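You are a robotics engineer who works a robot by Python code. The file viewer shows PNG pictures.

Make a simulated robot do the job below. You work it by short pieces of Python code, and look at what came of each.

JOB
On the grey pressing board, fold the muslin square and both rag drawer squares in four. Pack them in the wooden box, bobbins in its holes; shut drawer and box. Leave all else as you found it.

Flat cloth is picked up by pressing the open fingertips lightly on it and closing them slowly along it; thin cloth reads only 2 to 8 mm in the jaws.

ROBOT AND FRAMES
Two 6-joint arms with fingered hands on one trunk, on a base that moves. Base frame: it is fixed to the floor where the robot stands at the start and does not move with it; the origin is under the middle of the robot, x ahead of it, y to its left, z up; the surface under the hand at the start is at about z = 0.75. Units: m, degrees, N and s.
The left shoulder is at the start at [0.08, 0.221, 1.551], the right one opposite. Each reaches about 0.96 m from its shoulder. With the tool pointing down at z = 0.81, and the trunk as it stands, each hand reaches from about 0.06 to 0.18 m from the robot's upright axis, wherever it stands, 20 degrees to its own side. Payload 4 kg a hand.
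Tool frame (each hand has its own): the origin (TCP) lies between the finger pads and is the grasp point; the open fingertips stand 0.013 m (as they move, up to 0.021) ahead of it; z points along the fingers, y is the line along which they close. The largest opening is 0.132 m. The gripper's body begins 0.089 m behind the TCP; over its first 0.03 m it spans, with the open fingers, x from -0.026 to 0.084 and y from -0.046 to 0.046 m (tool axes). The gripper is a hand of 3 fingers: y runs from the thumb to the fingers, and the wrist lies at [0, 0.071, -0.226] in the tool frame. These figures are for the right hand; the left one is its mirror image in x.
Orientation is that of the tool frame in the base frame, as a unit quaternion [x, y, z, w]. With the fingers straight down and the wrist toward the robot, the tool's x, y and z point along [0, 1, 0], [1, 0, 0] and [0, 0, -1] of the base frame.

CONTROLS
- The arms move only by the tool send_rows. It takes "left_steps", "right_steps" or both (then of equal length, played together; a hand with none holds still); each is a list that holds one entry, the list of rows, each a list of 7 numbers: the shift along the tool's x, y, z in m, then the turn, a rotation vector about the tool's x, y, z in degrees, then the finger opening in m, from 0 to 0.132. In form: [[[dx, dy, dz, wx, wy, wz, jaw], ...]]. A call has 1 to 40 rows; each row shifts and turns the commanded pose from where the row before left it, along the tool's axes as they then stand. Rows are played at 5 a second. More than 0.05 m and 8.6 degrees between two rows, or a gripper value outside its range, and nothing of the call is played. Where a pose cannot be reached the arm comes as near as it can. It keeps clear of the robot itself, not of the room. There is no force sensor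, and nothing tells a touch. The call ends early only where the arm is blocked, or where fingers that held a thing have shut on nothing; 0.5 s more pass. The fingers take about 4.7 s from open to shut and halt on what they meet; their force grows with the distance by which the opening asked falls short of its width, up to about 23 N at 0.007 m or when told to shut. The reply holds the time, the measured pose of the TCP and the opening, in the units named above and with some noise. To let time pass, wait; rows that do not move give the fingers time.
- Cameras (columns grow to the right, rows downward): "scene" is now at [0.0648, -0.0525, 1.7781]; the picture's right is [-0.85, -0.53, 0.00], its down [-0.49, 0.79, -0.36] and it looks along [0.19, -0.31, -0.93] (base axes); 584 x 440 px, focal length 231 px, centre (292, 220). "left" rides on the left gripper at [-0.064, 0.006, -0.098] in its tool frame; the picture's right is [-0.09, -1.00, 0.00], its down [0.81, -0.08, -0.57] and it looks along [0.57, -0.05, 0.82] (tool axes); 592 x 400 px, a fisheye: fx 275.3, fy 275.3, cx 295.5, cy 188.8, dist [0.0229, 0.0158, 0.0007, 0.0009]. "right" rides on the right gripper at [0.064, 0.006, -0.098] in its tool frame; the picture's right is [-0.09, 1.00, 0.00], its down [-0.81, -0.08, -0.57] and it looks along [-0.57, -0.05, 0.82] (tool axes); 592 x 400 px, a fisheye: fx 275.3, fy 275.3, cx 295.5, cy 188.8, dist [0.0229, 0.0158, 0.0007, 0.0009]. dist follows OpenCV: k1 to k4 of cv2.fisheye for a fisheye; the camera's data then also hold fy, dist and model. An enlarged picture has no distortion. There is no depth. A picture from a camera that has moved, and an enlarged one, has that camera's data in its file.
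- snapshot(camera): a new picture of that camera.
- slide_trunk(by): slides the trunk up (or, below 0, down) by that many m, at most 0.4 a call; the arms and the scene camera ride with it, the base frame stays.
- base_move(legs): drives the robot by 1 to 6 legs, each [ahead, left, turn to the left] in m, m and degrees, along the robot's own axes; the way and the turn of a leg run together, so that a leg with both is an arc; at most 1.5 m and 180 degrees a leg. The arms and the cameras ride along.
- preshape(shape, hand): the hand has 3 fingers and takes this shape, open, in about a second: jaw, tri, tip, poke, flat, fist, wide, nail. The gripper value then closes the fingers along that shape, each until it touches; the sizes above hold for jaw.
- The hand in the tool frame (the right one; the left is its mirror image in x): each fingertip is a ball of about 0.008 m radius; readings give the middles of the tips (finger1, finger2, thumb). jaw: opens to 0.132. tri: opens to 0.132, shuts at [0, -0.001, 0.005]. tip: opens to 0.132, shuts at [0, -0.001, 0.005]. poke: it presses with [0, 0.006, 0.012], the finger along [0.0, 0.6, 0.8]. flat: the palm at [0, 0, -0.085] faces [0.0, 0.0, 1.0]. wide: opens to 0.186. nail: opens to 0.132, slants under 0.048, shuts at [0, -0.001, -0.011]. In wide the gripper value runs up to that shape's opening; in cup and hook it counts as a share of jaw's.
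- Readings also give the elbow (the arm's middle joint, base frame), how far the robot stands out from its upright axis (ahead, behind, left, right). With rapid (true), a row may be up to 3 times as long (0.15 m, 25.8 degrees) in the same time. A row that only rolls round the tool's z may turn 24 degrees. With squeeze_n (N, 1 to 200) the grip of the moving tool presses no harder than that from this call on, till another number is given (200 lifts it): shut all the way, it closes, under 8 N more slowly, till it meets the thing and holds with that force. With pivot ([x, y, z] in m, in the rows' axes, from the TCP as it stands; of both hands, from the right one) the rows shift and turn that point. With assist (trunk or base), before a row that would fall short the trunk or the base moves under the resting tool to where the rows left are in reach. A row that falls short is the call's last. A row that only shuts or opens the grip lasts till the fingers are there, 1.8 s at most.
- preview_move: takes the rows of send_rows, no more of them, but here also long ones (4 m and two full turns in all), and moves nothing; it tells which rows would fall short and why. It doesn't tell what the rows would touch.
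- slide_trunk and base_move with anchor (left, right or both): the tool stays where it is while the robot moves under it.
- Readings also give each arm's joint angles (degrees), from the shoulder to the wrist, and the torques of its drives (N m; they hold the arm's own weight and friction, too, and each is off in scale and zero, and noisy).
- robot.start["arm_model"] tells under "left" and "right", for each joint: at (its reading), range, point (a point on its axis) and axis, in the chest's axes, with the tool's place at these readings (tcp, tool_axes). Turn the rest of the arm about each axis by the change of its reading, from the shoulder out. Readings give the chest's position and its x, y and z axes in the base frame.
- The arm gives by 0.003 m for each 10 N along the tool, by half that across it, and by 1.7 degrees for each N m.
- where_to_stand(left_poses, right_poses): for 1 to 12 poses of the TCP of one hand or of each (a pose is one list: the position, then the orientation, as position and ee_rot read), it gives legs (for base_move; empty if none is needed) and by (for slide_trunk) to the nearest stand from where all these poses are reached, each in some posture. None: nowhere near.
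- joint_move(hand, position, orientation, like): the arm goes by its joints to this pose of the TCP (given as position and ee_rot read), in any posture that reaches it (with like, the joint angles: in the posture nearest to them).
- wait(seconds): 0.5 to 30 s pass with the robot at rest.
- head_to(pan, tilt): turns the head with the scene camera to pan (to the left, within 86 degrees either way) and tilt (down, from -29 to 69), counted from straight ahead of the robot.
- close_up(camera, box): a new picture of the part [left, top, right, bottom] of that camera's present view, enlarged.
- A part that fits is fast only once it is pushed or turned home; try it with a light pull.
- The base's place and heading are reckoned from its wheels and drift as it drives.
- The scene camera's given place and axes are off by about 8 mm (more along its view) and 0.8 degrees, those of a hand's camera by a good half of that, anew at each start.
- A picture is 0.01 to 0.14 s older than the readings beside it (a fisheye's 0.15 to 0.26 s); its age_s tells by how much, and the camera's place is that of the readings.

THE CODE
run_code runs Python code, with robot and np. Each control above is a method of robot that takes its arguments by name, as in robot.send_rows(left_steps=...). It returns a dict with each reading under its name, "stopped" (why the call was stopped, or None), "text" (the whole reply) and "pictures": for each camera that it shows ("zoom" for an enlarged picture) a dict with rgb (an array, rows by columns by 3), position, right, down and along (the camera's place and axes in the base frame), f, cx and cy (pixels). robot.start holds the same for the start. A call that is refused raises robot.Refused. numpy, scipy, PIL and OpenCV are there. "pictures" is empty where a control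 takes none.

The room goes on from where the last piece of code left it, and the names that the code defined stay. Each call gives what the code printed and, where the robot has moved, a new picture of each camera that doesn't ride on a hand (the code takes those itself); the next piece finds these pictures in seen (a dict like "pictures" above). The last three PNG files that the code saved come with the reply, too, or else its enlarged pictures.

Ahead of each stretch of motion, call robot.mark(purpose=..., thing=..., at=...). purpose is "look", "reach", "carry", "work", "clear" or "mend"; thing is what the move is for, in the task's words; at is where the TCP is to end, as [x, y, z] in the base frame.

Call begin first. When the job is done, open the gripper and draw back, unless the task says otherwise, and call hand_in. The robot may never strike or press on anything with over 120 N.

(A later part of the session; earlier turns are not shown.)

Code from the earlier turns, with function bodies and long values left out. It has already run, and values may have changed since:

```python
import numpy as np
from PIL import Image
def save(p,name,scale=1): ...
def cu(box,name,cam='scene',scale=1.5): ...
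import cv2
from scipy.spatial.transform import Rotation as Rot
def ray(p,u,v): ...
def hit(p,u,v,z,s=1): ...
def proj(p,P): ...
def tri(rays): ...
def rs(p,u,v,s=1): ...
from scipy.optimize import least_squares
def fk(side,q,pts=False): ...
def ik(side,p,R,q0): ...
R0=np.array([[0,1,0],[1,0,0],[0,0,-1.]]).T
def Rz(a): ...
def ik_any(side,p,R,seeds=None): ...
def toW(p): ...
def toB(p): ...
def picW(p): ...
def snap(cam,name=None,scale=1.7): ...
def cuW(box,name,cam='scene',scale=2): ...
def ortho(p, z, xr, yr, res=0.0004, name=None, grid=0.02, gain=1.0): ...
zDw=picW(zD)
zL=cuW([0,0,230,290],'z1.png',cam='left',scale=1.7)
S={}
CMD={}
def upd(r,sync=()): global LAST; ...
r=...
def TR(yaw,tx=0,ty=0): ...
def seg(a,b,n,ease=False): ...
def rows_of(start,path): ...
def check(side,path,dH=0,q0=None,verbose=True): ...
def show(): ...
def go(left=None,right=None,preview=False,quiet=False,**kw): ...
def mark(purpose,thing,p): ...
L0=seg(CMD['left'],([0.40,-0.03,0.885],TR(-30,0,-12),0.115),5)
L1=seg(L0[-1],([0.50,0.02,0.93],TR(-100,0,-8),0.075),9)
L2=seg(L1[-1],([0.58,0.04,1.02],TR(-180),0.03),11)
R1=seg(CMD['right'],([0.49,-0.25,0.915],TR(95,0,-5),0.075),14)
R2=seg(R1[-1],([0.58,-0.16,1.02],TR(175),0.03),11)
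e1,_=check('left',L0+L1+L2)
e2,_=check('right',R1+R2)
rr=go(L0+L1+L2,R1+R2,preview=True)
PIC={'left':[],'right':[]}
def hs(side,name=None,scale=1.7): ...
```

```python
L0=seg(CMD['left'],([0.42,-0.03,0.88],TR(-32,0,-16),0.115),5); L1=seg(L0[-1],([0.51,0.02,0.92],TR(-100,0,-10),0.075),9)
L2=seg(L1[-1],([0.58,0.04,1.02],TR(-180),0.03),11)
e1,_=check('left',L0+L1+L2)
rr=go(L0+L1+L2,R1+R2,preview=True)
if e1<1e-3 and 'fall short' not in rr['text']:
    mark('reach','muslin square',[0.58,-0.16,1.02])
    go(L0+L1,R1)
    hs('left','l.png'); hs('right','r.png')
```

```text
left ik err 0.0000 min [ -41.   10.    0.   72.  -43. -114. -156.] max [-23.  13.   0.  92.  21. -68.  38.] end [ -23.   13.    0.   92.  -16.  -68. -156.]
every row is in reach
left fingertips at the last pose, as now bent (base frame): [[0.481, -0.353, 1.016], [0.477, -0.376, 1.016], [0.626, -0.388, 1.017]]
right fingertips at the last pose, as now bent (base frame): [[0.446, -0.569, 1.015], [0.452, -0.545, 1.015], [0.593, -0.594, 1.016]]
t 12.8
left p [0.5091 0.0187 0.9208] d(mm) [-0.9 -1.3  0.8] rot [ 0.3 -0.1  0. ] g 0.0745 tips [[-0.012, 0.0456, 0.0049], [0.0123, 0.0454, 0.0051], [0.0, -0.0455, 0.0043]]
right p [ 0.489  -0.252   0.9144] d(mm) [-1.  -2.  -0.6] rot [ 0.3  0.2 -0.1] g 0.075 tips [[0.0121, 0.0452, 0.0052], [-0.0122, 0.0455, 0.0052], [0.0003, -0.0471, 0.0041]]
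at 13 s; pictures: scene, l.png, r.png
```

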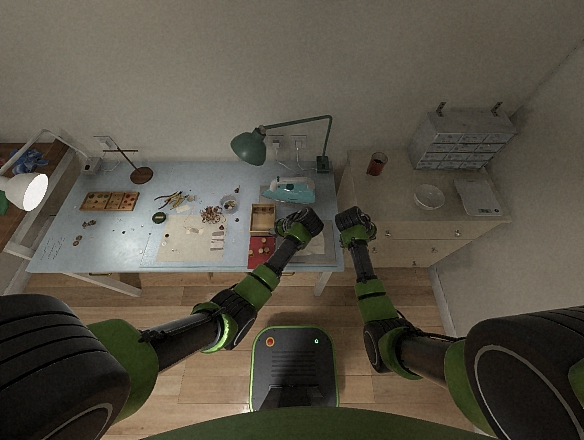

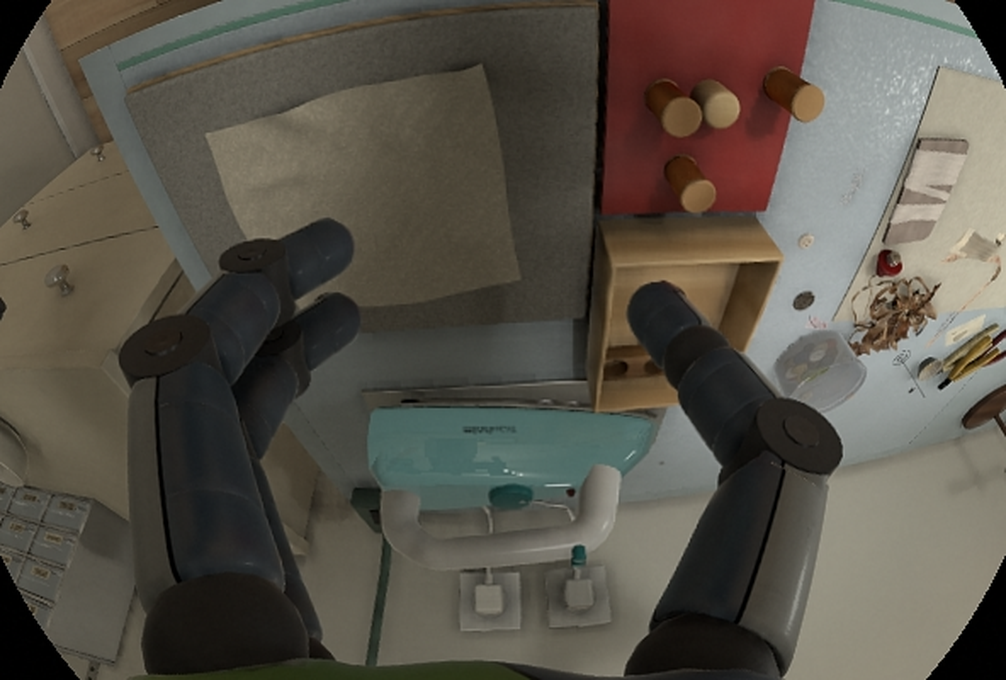

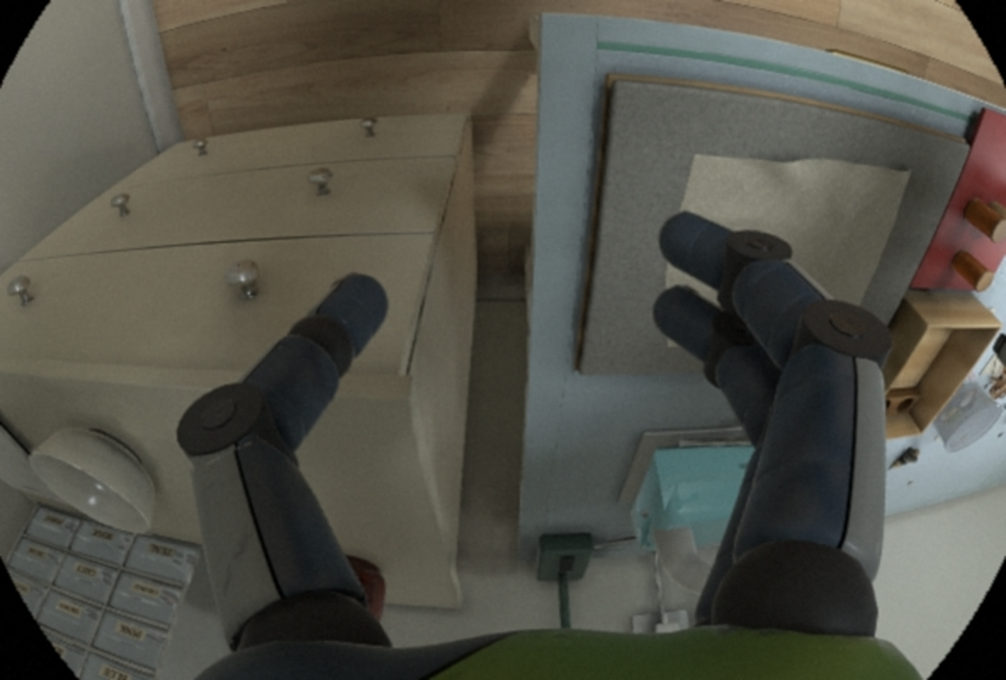

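```python
def zoom(side,P,half=60,name=None,scale=1.7):
    p=snap(side); u,v=proj(p,P)[0]; H,W_=p['rgb'].shape[:2]
    hx=half*(584/440 if side=='scene' else 1)
    b=[int(max(0,u-hx)),int(max(0,v-half)),int(min(W_,u+hx)),int(min(H,v+half))]
    z=picW(robot.close_up(camera=side,box=b)['pictures']['zoom'])
    if name: save(z,name,scale)
    if side!='scene': z['tcp']=S[side]['p'].copy(); z['R']=S[side]['R'].copy()
    z['cam']=side
    return z
ZS=[]
zL['tcp']=PIC['left'][0]['tcp']; zL['R']=PIC['left'][0]['R']; zL['cam']='left'; ZS.append(zL)
ZS.append(zoom('left',[0.57,-0.06,0.76],110)); ZS.append(zoom('left',[0.57,0.14,0.76],100)); ZS.append(zoom('right',[0.55,-0.05,0.76],115))
mark('reach','muslin square',[0.58,-0.16,1.02])
go(L2,R2)
hs('left','l.png'); hs('right','r.png')
```

```text
t 15.7
left p [0.5788 0.0395 1.0211] d(mm) [-1.2 -0.5  1.1] rot [ 0.1 -0.1 -0. ] g 0.0308 tips [[-0.0123, 0.0217, 0.0048], [0.0115, 0.024, 0.0053], [-0.0007, -0.0226, 0.0045]]
right p [ 0.5794 -0.1624  1.0204] d(mm) [-0.6 -2.4  0.4] rot [0.2 0.  0.1] g 0.0297 tips [[0.0118, 0.023, 0.0057], [-0.0122, 0.0228, 0.0053], [0.0002, -0.0238, 0.0039]]
at 16 s; pictures: scene, l.png, r.png
```

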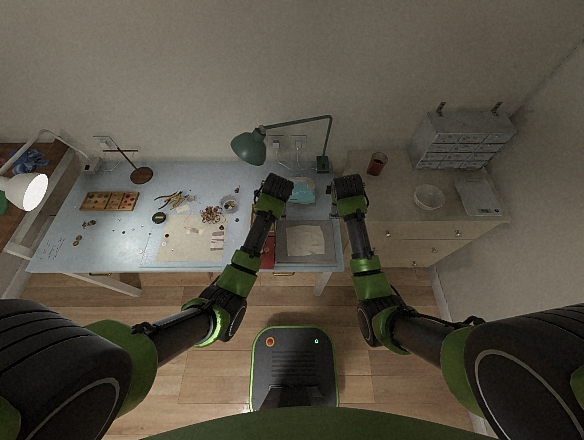

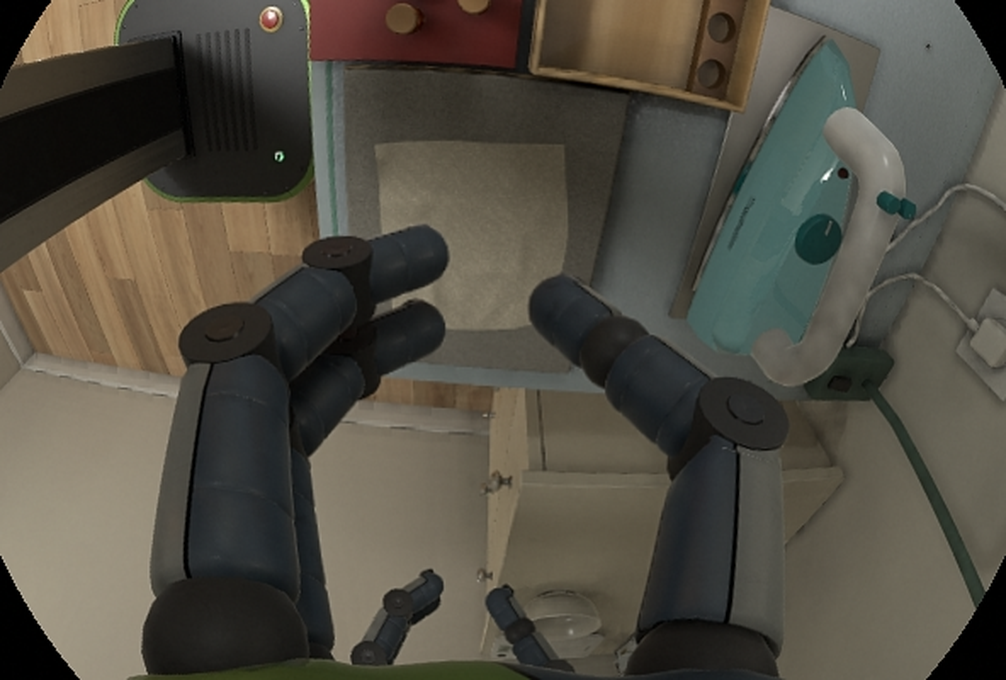

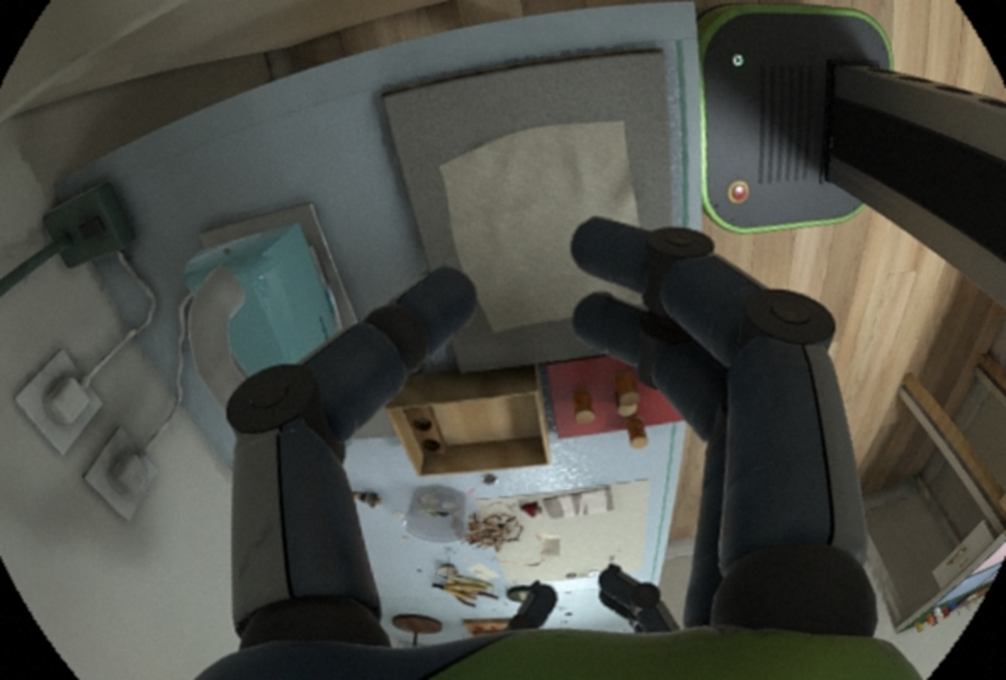

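```python
zs=zoom('scene',[0.54,-0.06,0.76],34,'z1.png',2)
ZS.append(zoom('left',[0.57,-0.03,0.76],100,'z2.png')); ZS.append(zoom('right',[0.57,-0.03,0.76],125,'z3.png'))
for z in ZS: print(z['cam'],z['rgb'].shape,z['f'],z['cx'],z['cy'],z['position'],z['along'])
```

```text
left (592, 592, 3) 215.2 461.4 461.4 [ 0.3448 -0.1239  0.9764] [-0.0554  0.5721 -0.8183]
left (592, 592, 3) 558.2 506.3 491.2 [0.4289 0.0239 1.007 ] [ 0.7078 -0.0438 -0.705 ]
left (592, 592, 3) 543.7 -28.9 531.3 [0.4289 0.0239 1.007 ] [ 0.7078 -0.0438 -0.705 ]
right (592, 592, 3) 235.8 86.2 505.4 [ 0.4161 -0.2503  1.0062] [ 0.6409 -0.002  -0.7676]
left (592, 592, 3) 681.9 333.1 515.8 [0.5727 0.1034 1.1201] [ 0.0541 -0.5705 -0.8195]
right (592, 592, 3) 538.5 240.0 388.7 [ 0.5672 -0.2244  1.1177] [ 0.1022  0.5682 -0.8165]
at 16 s; pictures: z1.png, z2.png, z3.png
```

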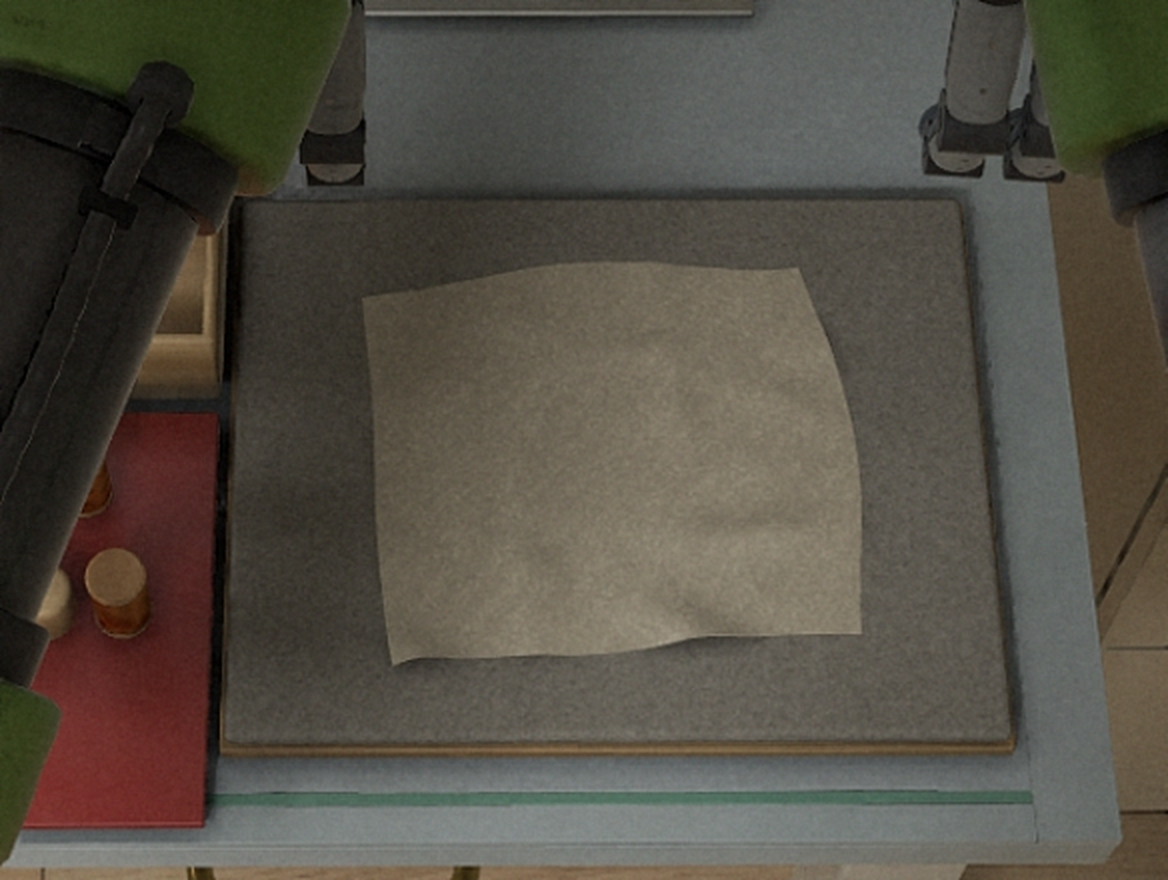

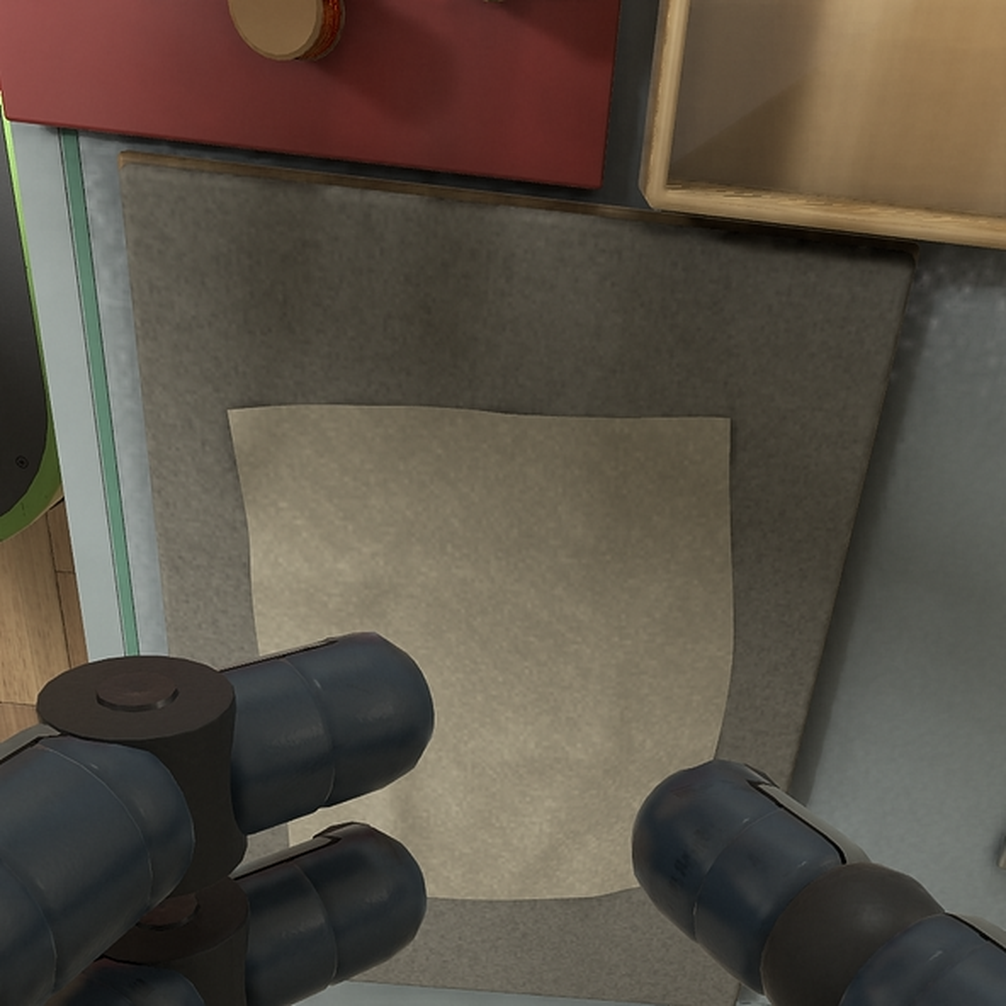

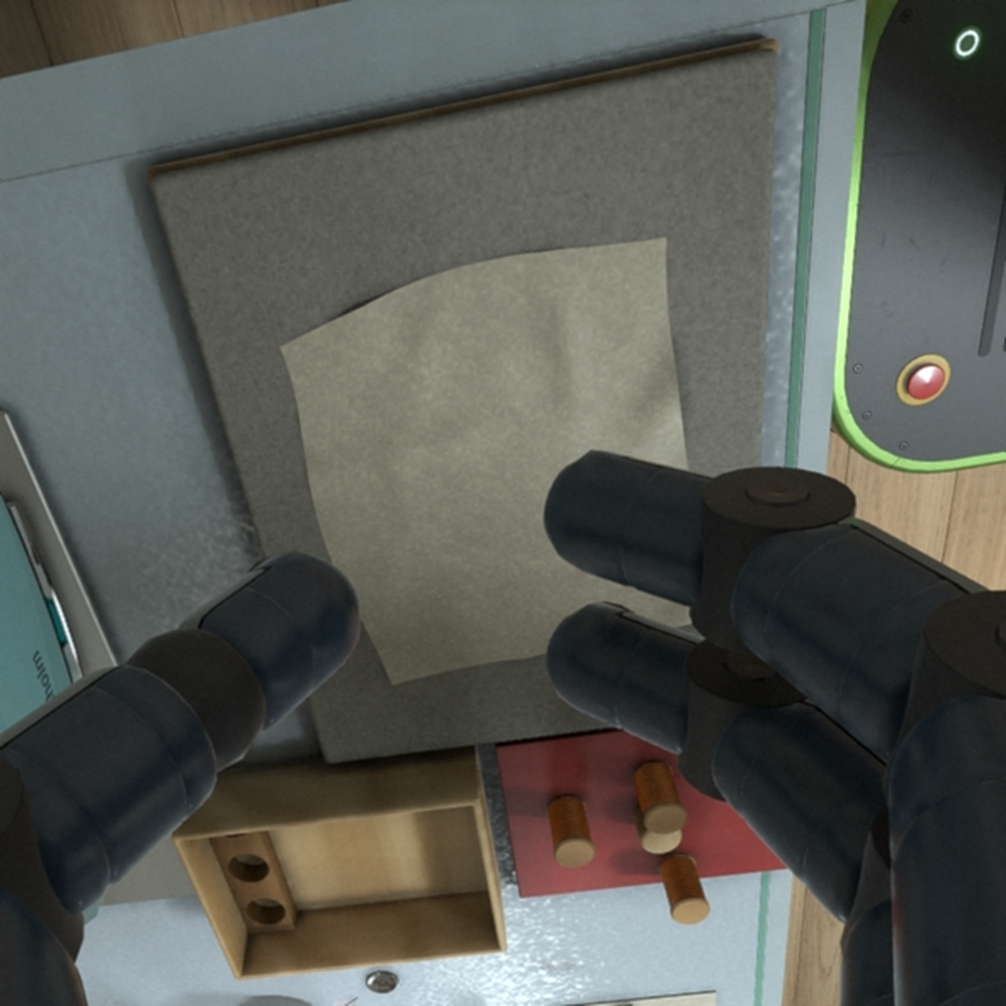

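```python
save(ZS[1],'z1.png',1.7);save(ZS[2],'z2.png',1.7);save(ZS[3],'z3.png',1.7)
```

```text
at 16 s; pictures: z1.png, z2.png, z3.png
```

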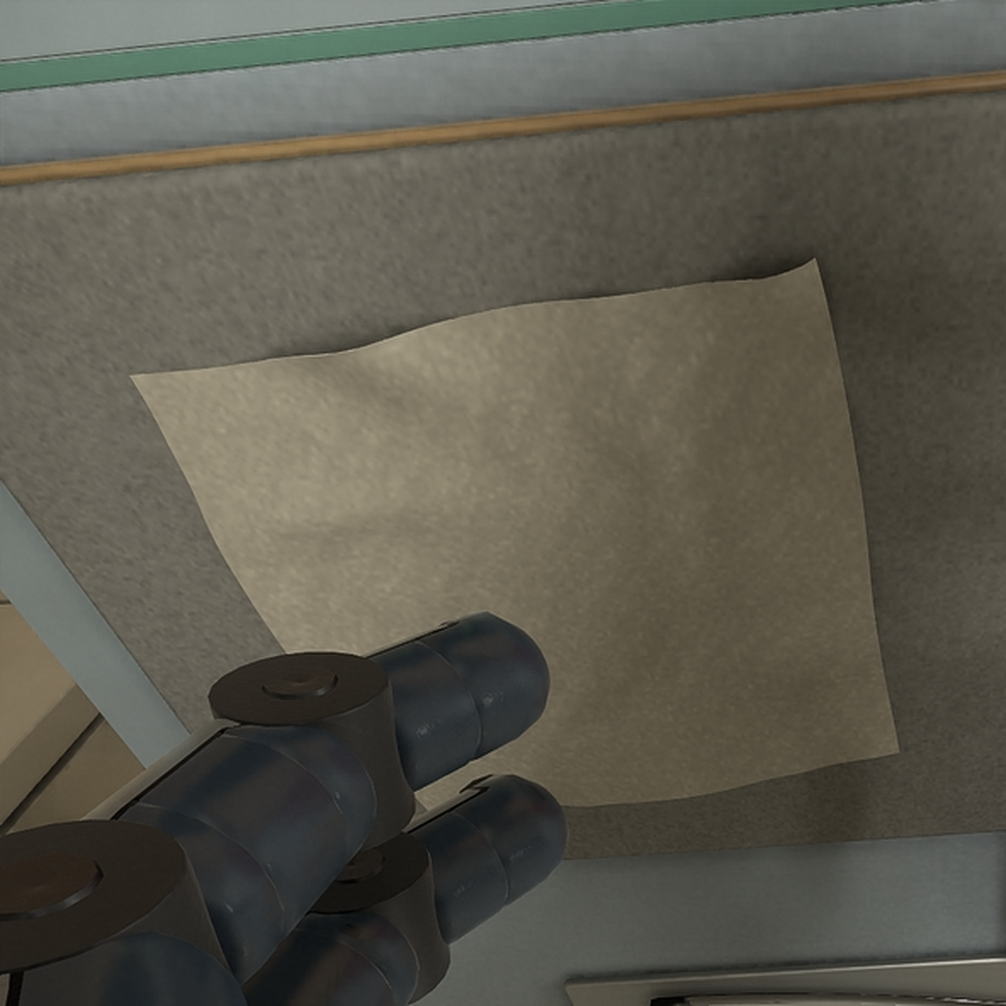

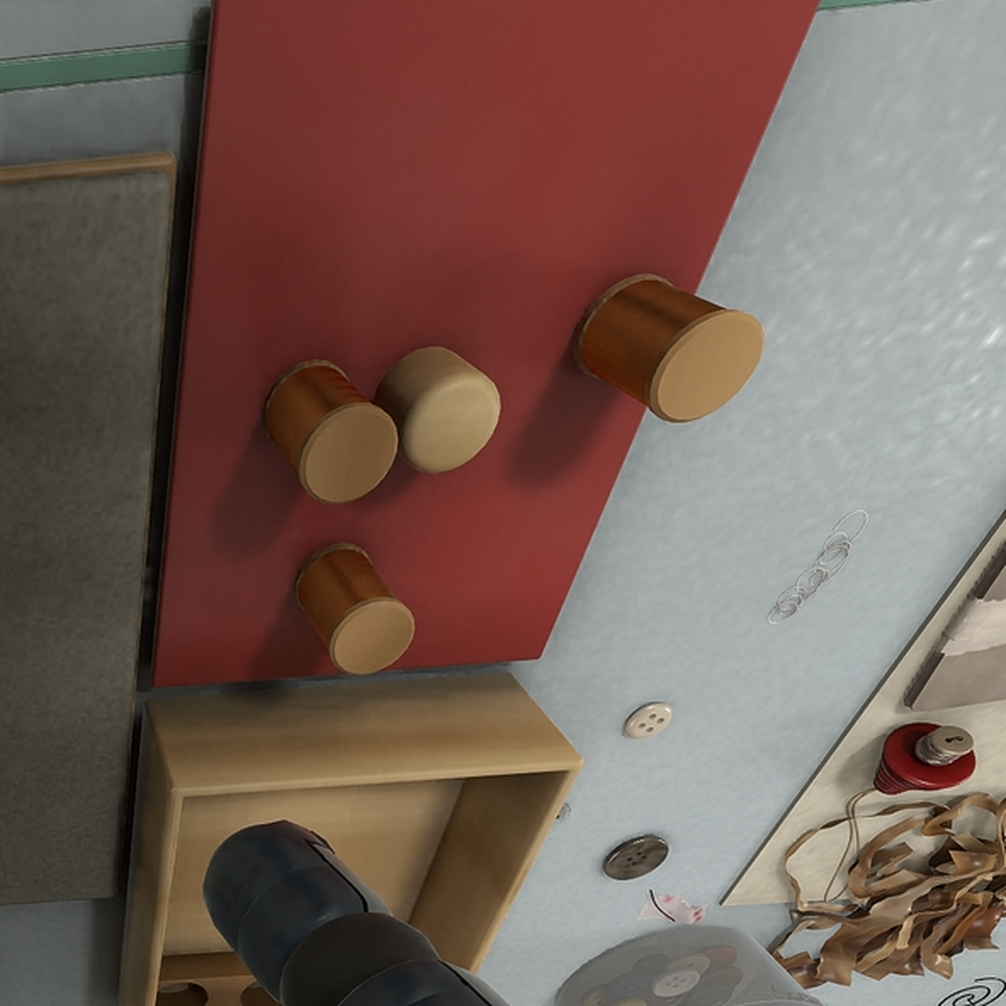

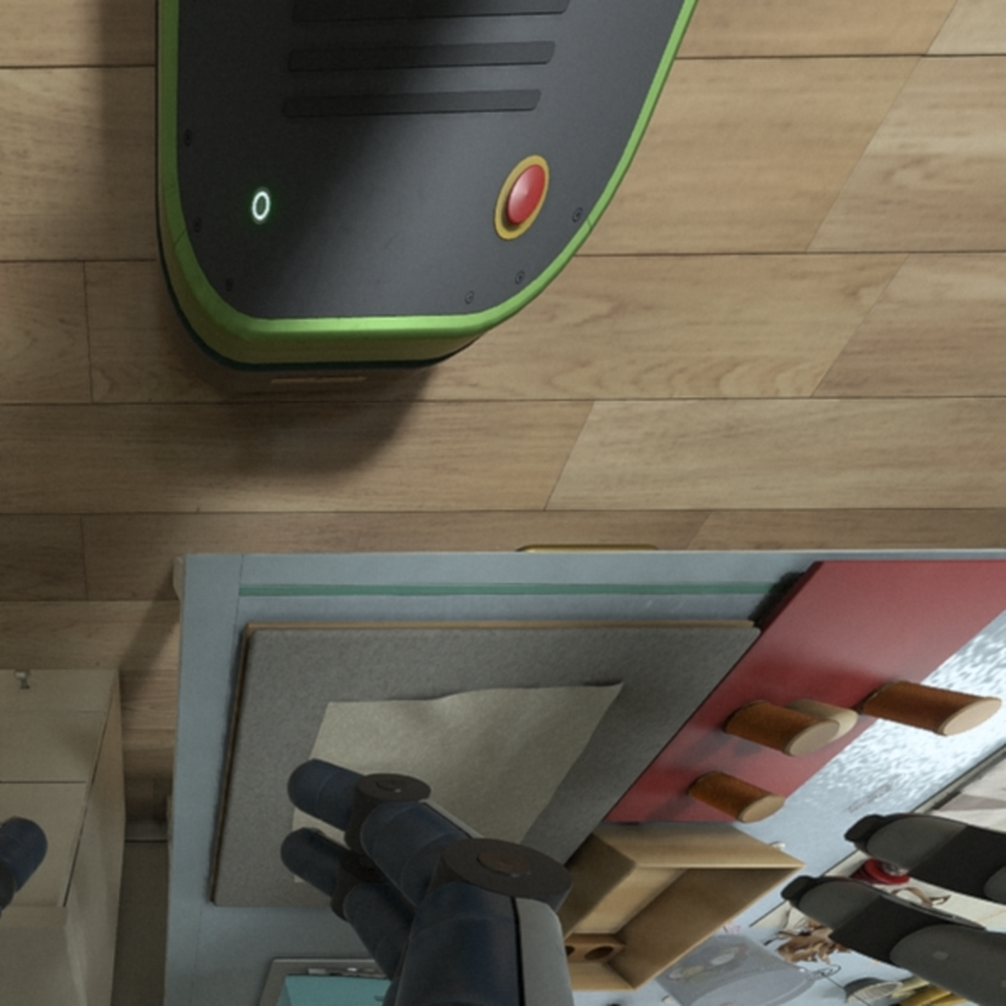

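```python
zDw['cam']='scene'
OBS=[(ZS[0],1.7,dict(mBR=(62,413),mFR=(419,418),mBL=(331,758),gR=(537,231),lidFR=(651,831),lidFL=(664,918),boxBRt=(145,834),led=(900,529))),
(ZS[1],1.7,dict(mFR=(131,375),mFL=(816,258),mBL=(899,752))),
(ZS[2],1.7,dict(lidBR=(153,686),lidBL=(540,658),bobA=(371,635),bobB=(348,452),bobC=(707,366),boxFLt=(583,761),wb=(648,720),mb=(636,857))),
(ZS[3],1.7,dict(mFR=(328,702),mFL=(624,682),gR=(240,590),lidFR=(819,562),lidBR=(606,821),bobA=(762,807),bobB=(813,737),bobC=(971,715),led=(261,204),boxFLt=(803,866))),
(ZS[4],1.7,dict(mFL=(228,409),mBL=(729,418),lidFR=(8,119),lidBR=(601,188))),
(ZS[5],1.7,dict(mBR=(281,347),mFR=(666,238),mBL=(393,684),gR=(818,10),led=(967,42),lidBR=(497,745),lidBL=(520,897),bobA=(574,852),bobB=(663,817),bobC=(689,910),boxBRt=(174,836),boxBLt=(238,977),boxFLt=(506,951),mb=(381,981))),
(zs,2,dict(mBL=(362,298),mBR=(798,268),mFR=(861,633),mFL=(393,665),gR=(1032,798),lidFR=(204,826),lidBR=(218,414),bobB=(115,576))),
(zDw,2,dict(boxBLt=(266,366),boxBRt=(462,365),boxFLt=(244,595),bobA=(363,673),bobB=(389,751),bobC=(256,773),wb=(170,599),mb=(140,502),lidBL=(250,645),lidBR=(454,644),mBL=(549,569),mBR=(829,550)))]
CAL={c:np.zeros(6) for c in('left','right','scene')}
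def corr(p,c=None):
    if c is None: c=CAL[p['cam']]
    M=np.stack([p['right'],p['down'],p['along']],1); q=dict(p)
    q['position']=p['position']+M@c[:3]; M2=M@Rot.from_rotvec(c[3:]).as_matrix()
    q['right'],q['down'],q['along']=M2.T; return q
def bundle(OBS,extra=None):
    cnt={}
    for p,s,d in OBS:
        for k in d: cnt[k]=cnt.get(k,0)+1
    names=[k for k in cnt if cnt[k]>1]
    X0=[tri([rs(corr(p),*d[k],s) for p,s,d in OBS if k in d])[0] for k in names]
    cams=['left','right','scene']
    def f(x,det=False):
        C={c:x[6*i:6*i+6] for i,c in enumerate(cams)}; X=x[18:].reshape(-1,3); res=[]; D=[]
        for j,(p,s,d) in enumerate(OBS):
            q=corr(p,C[p['cam']])
            for k,uv in d.items():
                if k in names:
                    P=X[names.index(k)]; o,dd=rs(q,*uv,s); e=np.cross(P-o,dd); sig=0.0005+0.0005*np.linalg.norm(P-o)
                    res+=list(e/sig); D.append((j,k,round(float(np.linalg.norm(e))*1000,1)))
        for c in cams:
            k=1 if c!='scene' else 2.2
            res+=list(C[c][:3]/(0.004*k))+list(C[c][3:]/np.radians(0.45*k))
        if extra: res+=list(extra(C,dict(zip(names,X))))
        return D if det else np.array(res)
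    s=least_squares(f,np.r_[np.concatenate([CAL[c] for c in cams]),np.ravel(X0)],loss='soft_l1',x_scale=0.01)
    cov=np.linalg.inv(s.jac.T@s.jac); sd=np.sqrt(np.diag(cov))
    for i,c in enumerate(cams): CAL[c]=s.x[6*i:6*i+6].copy(); print(c,(CAL[c][:3]*1000).round(1),np.degrees(CAL[c][3:]).round(2))
    PT=dict(zip(names,s.x[18:].reshape(-1,3)))
    for i,k in enumerate(names): print(k,PT[k],(sd[18+3*i:21+3*i]*1000).round(1))
    print([d for d in f(s.x,True) if d[2]>0.9])
    return PT
PT=bundle(OBS)
```

```text
left [ 2.  -2.9 -1.5] [-0.28 -0.07 -0.03]
right [-4.9  0.8 -3.4] [ 0.43 -0.54 -0.06]
scene [-5.3 -9.9 30.7] [0.84 0.26 0.57]
mBR [ 0.6406 -0.1367  0.7658] [1.1 0.7 3.6]
mFR [ 0.4956 -0.1492  0.7665] [0.6 0.5 3.5]
mBL [0.6291 0.0261 0.7683] [0.7 0.7 3.4]
gR [ 0.4409 -0.2061  0.7498] [0.7 0.7 3.5]
lidFR [0.4311 0.0806 0.7591] [0.6 0.7 3.5]
boxBRt [0.7496 0.078  0.7971] [1.6 1.4 3.5]
led [ 0.1624 -0.139   0.2775] [ 3.2  1.6 10. ]
mFL [0.4851 0.0154 0.768 ] [0.5 0.5 3.4]
lidBR [0.5853 0.0795 0.7616] [0.8 0.8 3.5]
lidBL [0.5867 0.196  0.7605] [1.2 1.6 3.7]
bobA [0.5541 0.1269 0.7941] [0.9 1.1 3.5]
bobB [0.5086 0.111  0.7939] [0.8 1.  3.5]
bobC [0.4971 0.1815 0.7946] [0.9 1.4 3.5]
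boxFLt [0.5984 0.1948 0.7975] [1.2 1.5 3.5]
wb [0.6205 0.2472 0.7511] [2.1 2.3 4.3]
mb [0.6849 0.2713 0.7514] [1.6 2.1 3.8]
boxBLt [0.7511 0.1938 0.7963] [1.7 2.1 3.8]
[(3, 'boxFLt', 1.8), (5, 'lidBR', 1.2), (7, 'boxBRt', 1.1), (7, 'boxFLt', 1.3), (7, 'bobC', 1.1)]
at 16 s; pictures: none, as the robot has not moved
```

```python
def overlay(z,tips,name,scale=1.7,rad=0.008,pts=()):
    q=corr(z); im=np.array(Image.fromarray(z['rgb'].astype(np.uint8)).resize((int(z['rgb'].shape[1]*scale),int(z['rgb'].shape[0]*scale)),Image.LANCZOS))
    im=np.clip(im*1.4,0,255).astype(np.uint8)
    for t in tips:
        P=z['tcp']+z['R']@t; d=P-q['position']; L=np.linalg.norm(d); d/=L
        a=np.cross(d,[1,0,0]); a/=np.linalg.norm(a); b=np.cross(d,a); rr=rad*L/np.sqrt(L*L-rad*rad)
        uv=(proj(q,[P+rr*(np.cos(t_)*a+np.sin(t_)*b) for t_ in np.linspace(0,6.283,40)])+0.5)*scale-0.5
        for u,v in uv: cv2.circle(im,(int(round(u)),int(round(v))),1,(255,255,0),-1)
    for P in pts:
        u,v=(proj(q,P)[0]+0.5)*scale-0.5; cv2.circle(im,(int(round(u)),int(round(v))),3,(255,0,0),-1)
    Image.fromarray(im).save(name)
overlay(ZS[4],S['left']['tips'],'z1.png'); overlay(ZS[5],S['right']['tips'],'z2.png')
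```

```text
at 16 s; pictures: z1.png, z2.png
```

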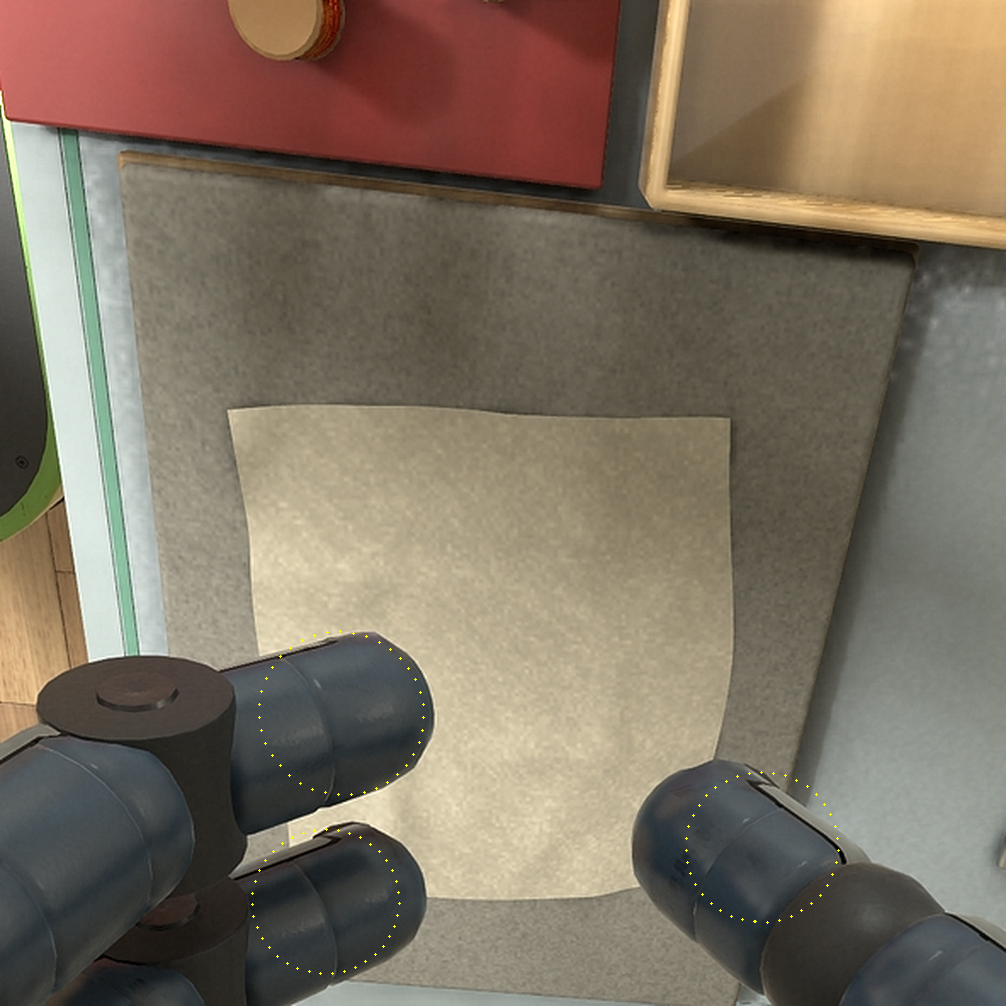

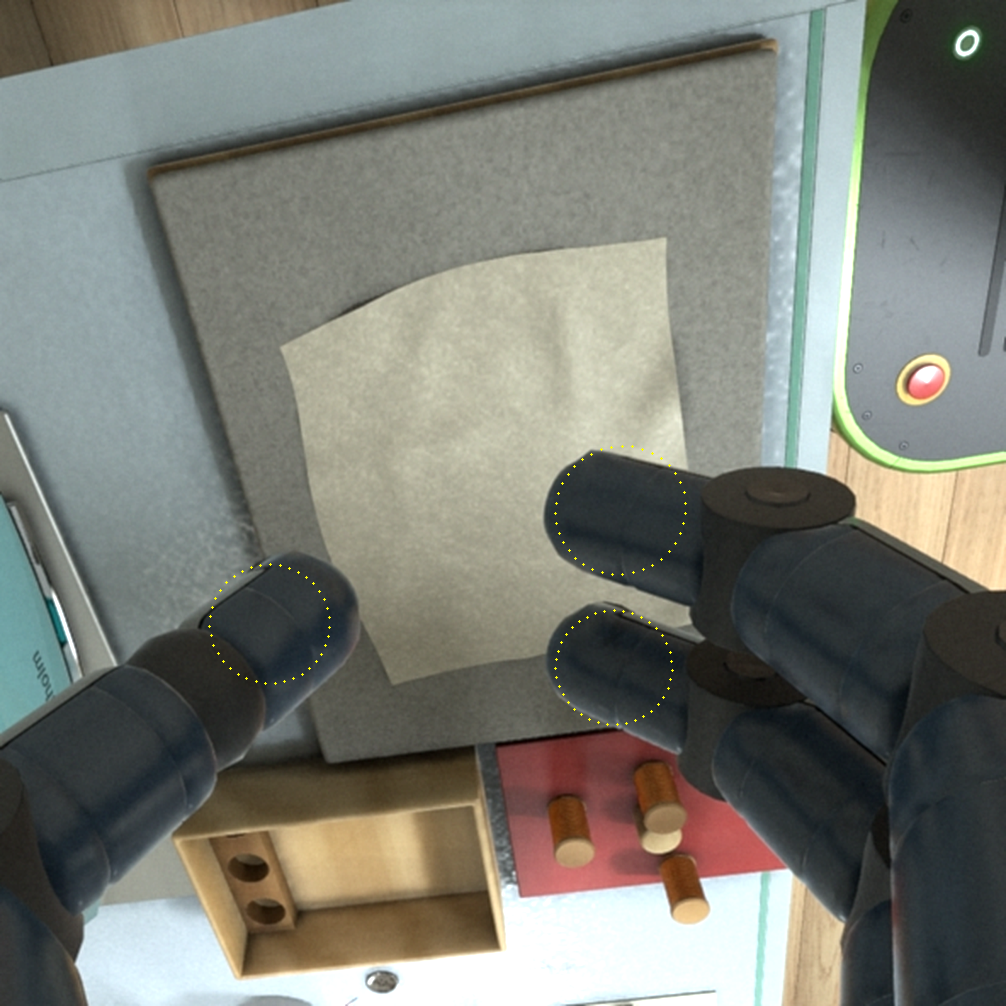

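```python
def trunk(by,**kw):
    z0={s:S[s]['p'][2] for s in CMD}; c0=S['chest'][2]
    r=robot.slide_trunk(by=by,**kw); upd(r)
    for s in CMD:
        if kw.get('anchor') not in (s,'both'): CMD[s][0]=CMD[s][0]+[0,0,by]
    print(r['stopped'],'chest',S['chest']); show(); return r
mark('reach','muslin square',[0.58,-0.16,0.87])
trunk(-0.15)
Lp=seg(CMD['left'],([0.612,0.009,0.80],TR(-178),0.026),6); Rp=seg(CMD['right'],([0.619,-0.124,0.80],TR(180),0.026),6)
Lp+=seg(Lp[-1],([0.612,0.009,0.778],TR(-178),0.026),1); Rp+=seg(Rp[-1],([0.619,-0.124,0.778],TR(180),0.026),1)
Lp+=seg(Lp[-1],([0.57,0.006,0.83],TR(-178),0.026),3); Rp+=seg(Rp[-1],([0.58,-0.127,0.83],TR(180),0.026),3)
Lp+=seg(Lp[-1],([0.52,0.003,0.78],TR(-178),0.026),3); Rp+=seg(Rp[-1],([0.53,-0.13,0.78],TR(180),0.026),3)
check('left',Lp);check('right',Rp); go(Lp,Rp,preview=True)
hs('left','l.png'); hs('right','r.png')
```

```text
None chest [ 0.0069 -0.0042  1.4006]
left p [0.579  0.0389 0.8713] d(mm) [-1.  -1.1  1.3] rot [ 0.1 -0.1  0.1] g 0.0314 tips [[-0.0121, 0.0226, 0.0049], [0.0115, 0.024, 0.0053], [-0.0004, -0.0241, 0.0042]]
right p [ 0.5792 -0.1622  0.8712] d(mm) [-0.8 -2.2  1.2] rot [0.2 0.  0.1] g 0.03 tips [[0.0118, 0.023, 0.0057], [-0.0122, 0.0228, 0.0053], [0.0002, -0.0238, 0.0039]]
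left ik err 0.0000 min [ -31.    7.    0.   67.  -24.  -66. -155.] max [ -23.   20.    0.   89.  -16.  -52. -141.] end [ -31.    7.    0.   85.  -24.  -59. -141.]
right ik err 0.0000 min [ -14.    1.    0.   74.  -11.  -65. -165.] max [ -10.   15.    0.   95.   -9.  -50. -163.] end [ -14.    1.    0.   92.  -11.  -54. -163.]
every row is in reach
left fingertips at the last pose, as now bent (base frame): [[0.466, -0.388, 0.775], [0.463, -0.412, 0.775], [0.511, -0.406, 0.777]]
right fingertips at the last pose, as now bent (base frame): [[0.451, -0.545, 0.775], [0.455, -0.522, 0.775], [0.5, -0.541, 0.776]]
at 18 s; pictures: scene, l.png, r.png
```

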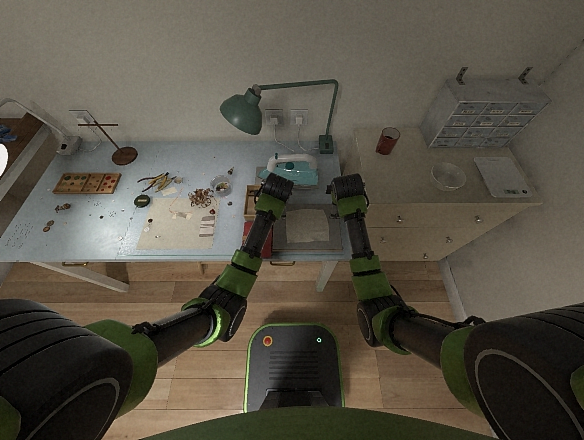

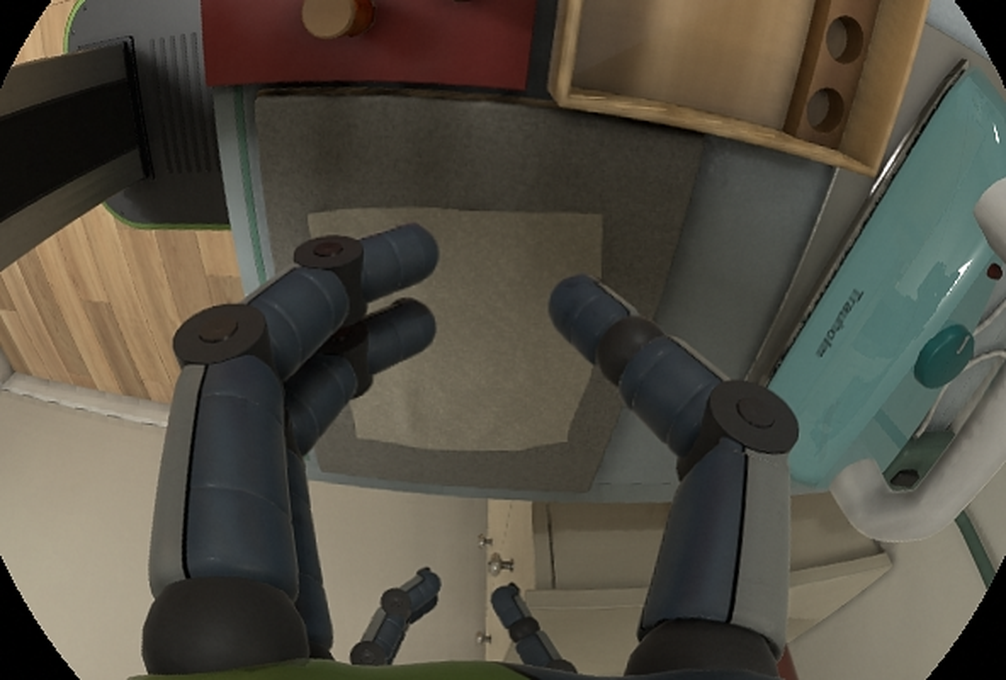

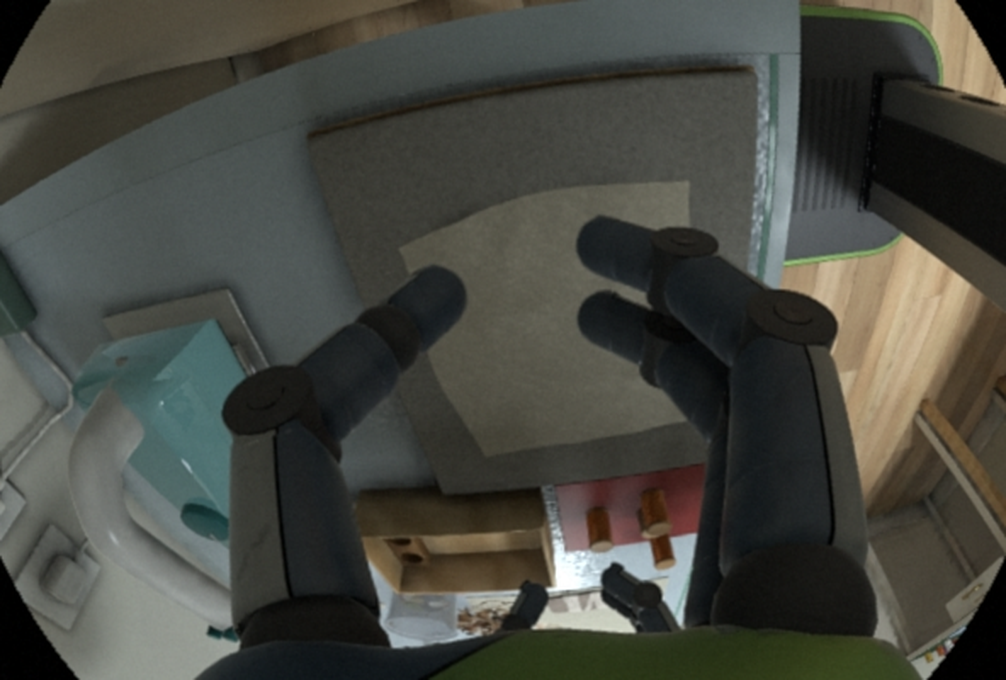

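```python
for s in CMD: CMD[s][0]=S[s]['p'].copy()
def zm(side,P,half=100,name=None,scale=1.7):
    z=zoom(side,P,half,name,scale)
    if side!='scene': z['tips']=S[side]['tips'].copy()
    return z
ZS.append(zm('left',[0.58,-0.02,0.765],115)); ZS.append(zm('right',[0.58,-0.09,0.765],125))
overlay(ZS[6],ZS[6]['tips'],'z1.png',pts=[PT[k] for k in PT]); overlay(ZS[7],ZS[7]['tips'],'z2.png',pts=[PT[k] for k in PT])
zs2=zoom('scene',[0.56,-0.05,0.76],40,'z3.png',2)
```

```text
at 18 s; pictures: z1.png, z2.png, z3.png
```

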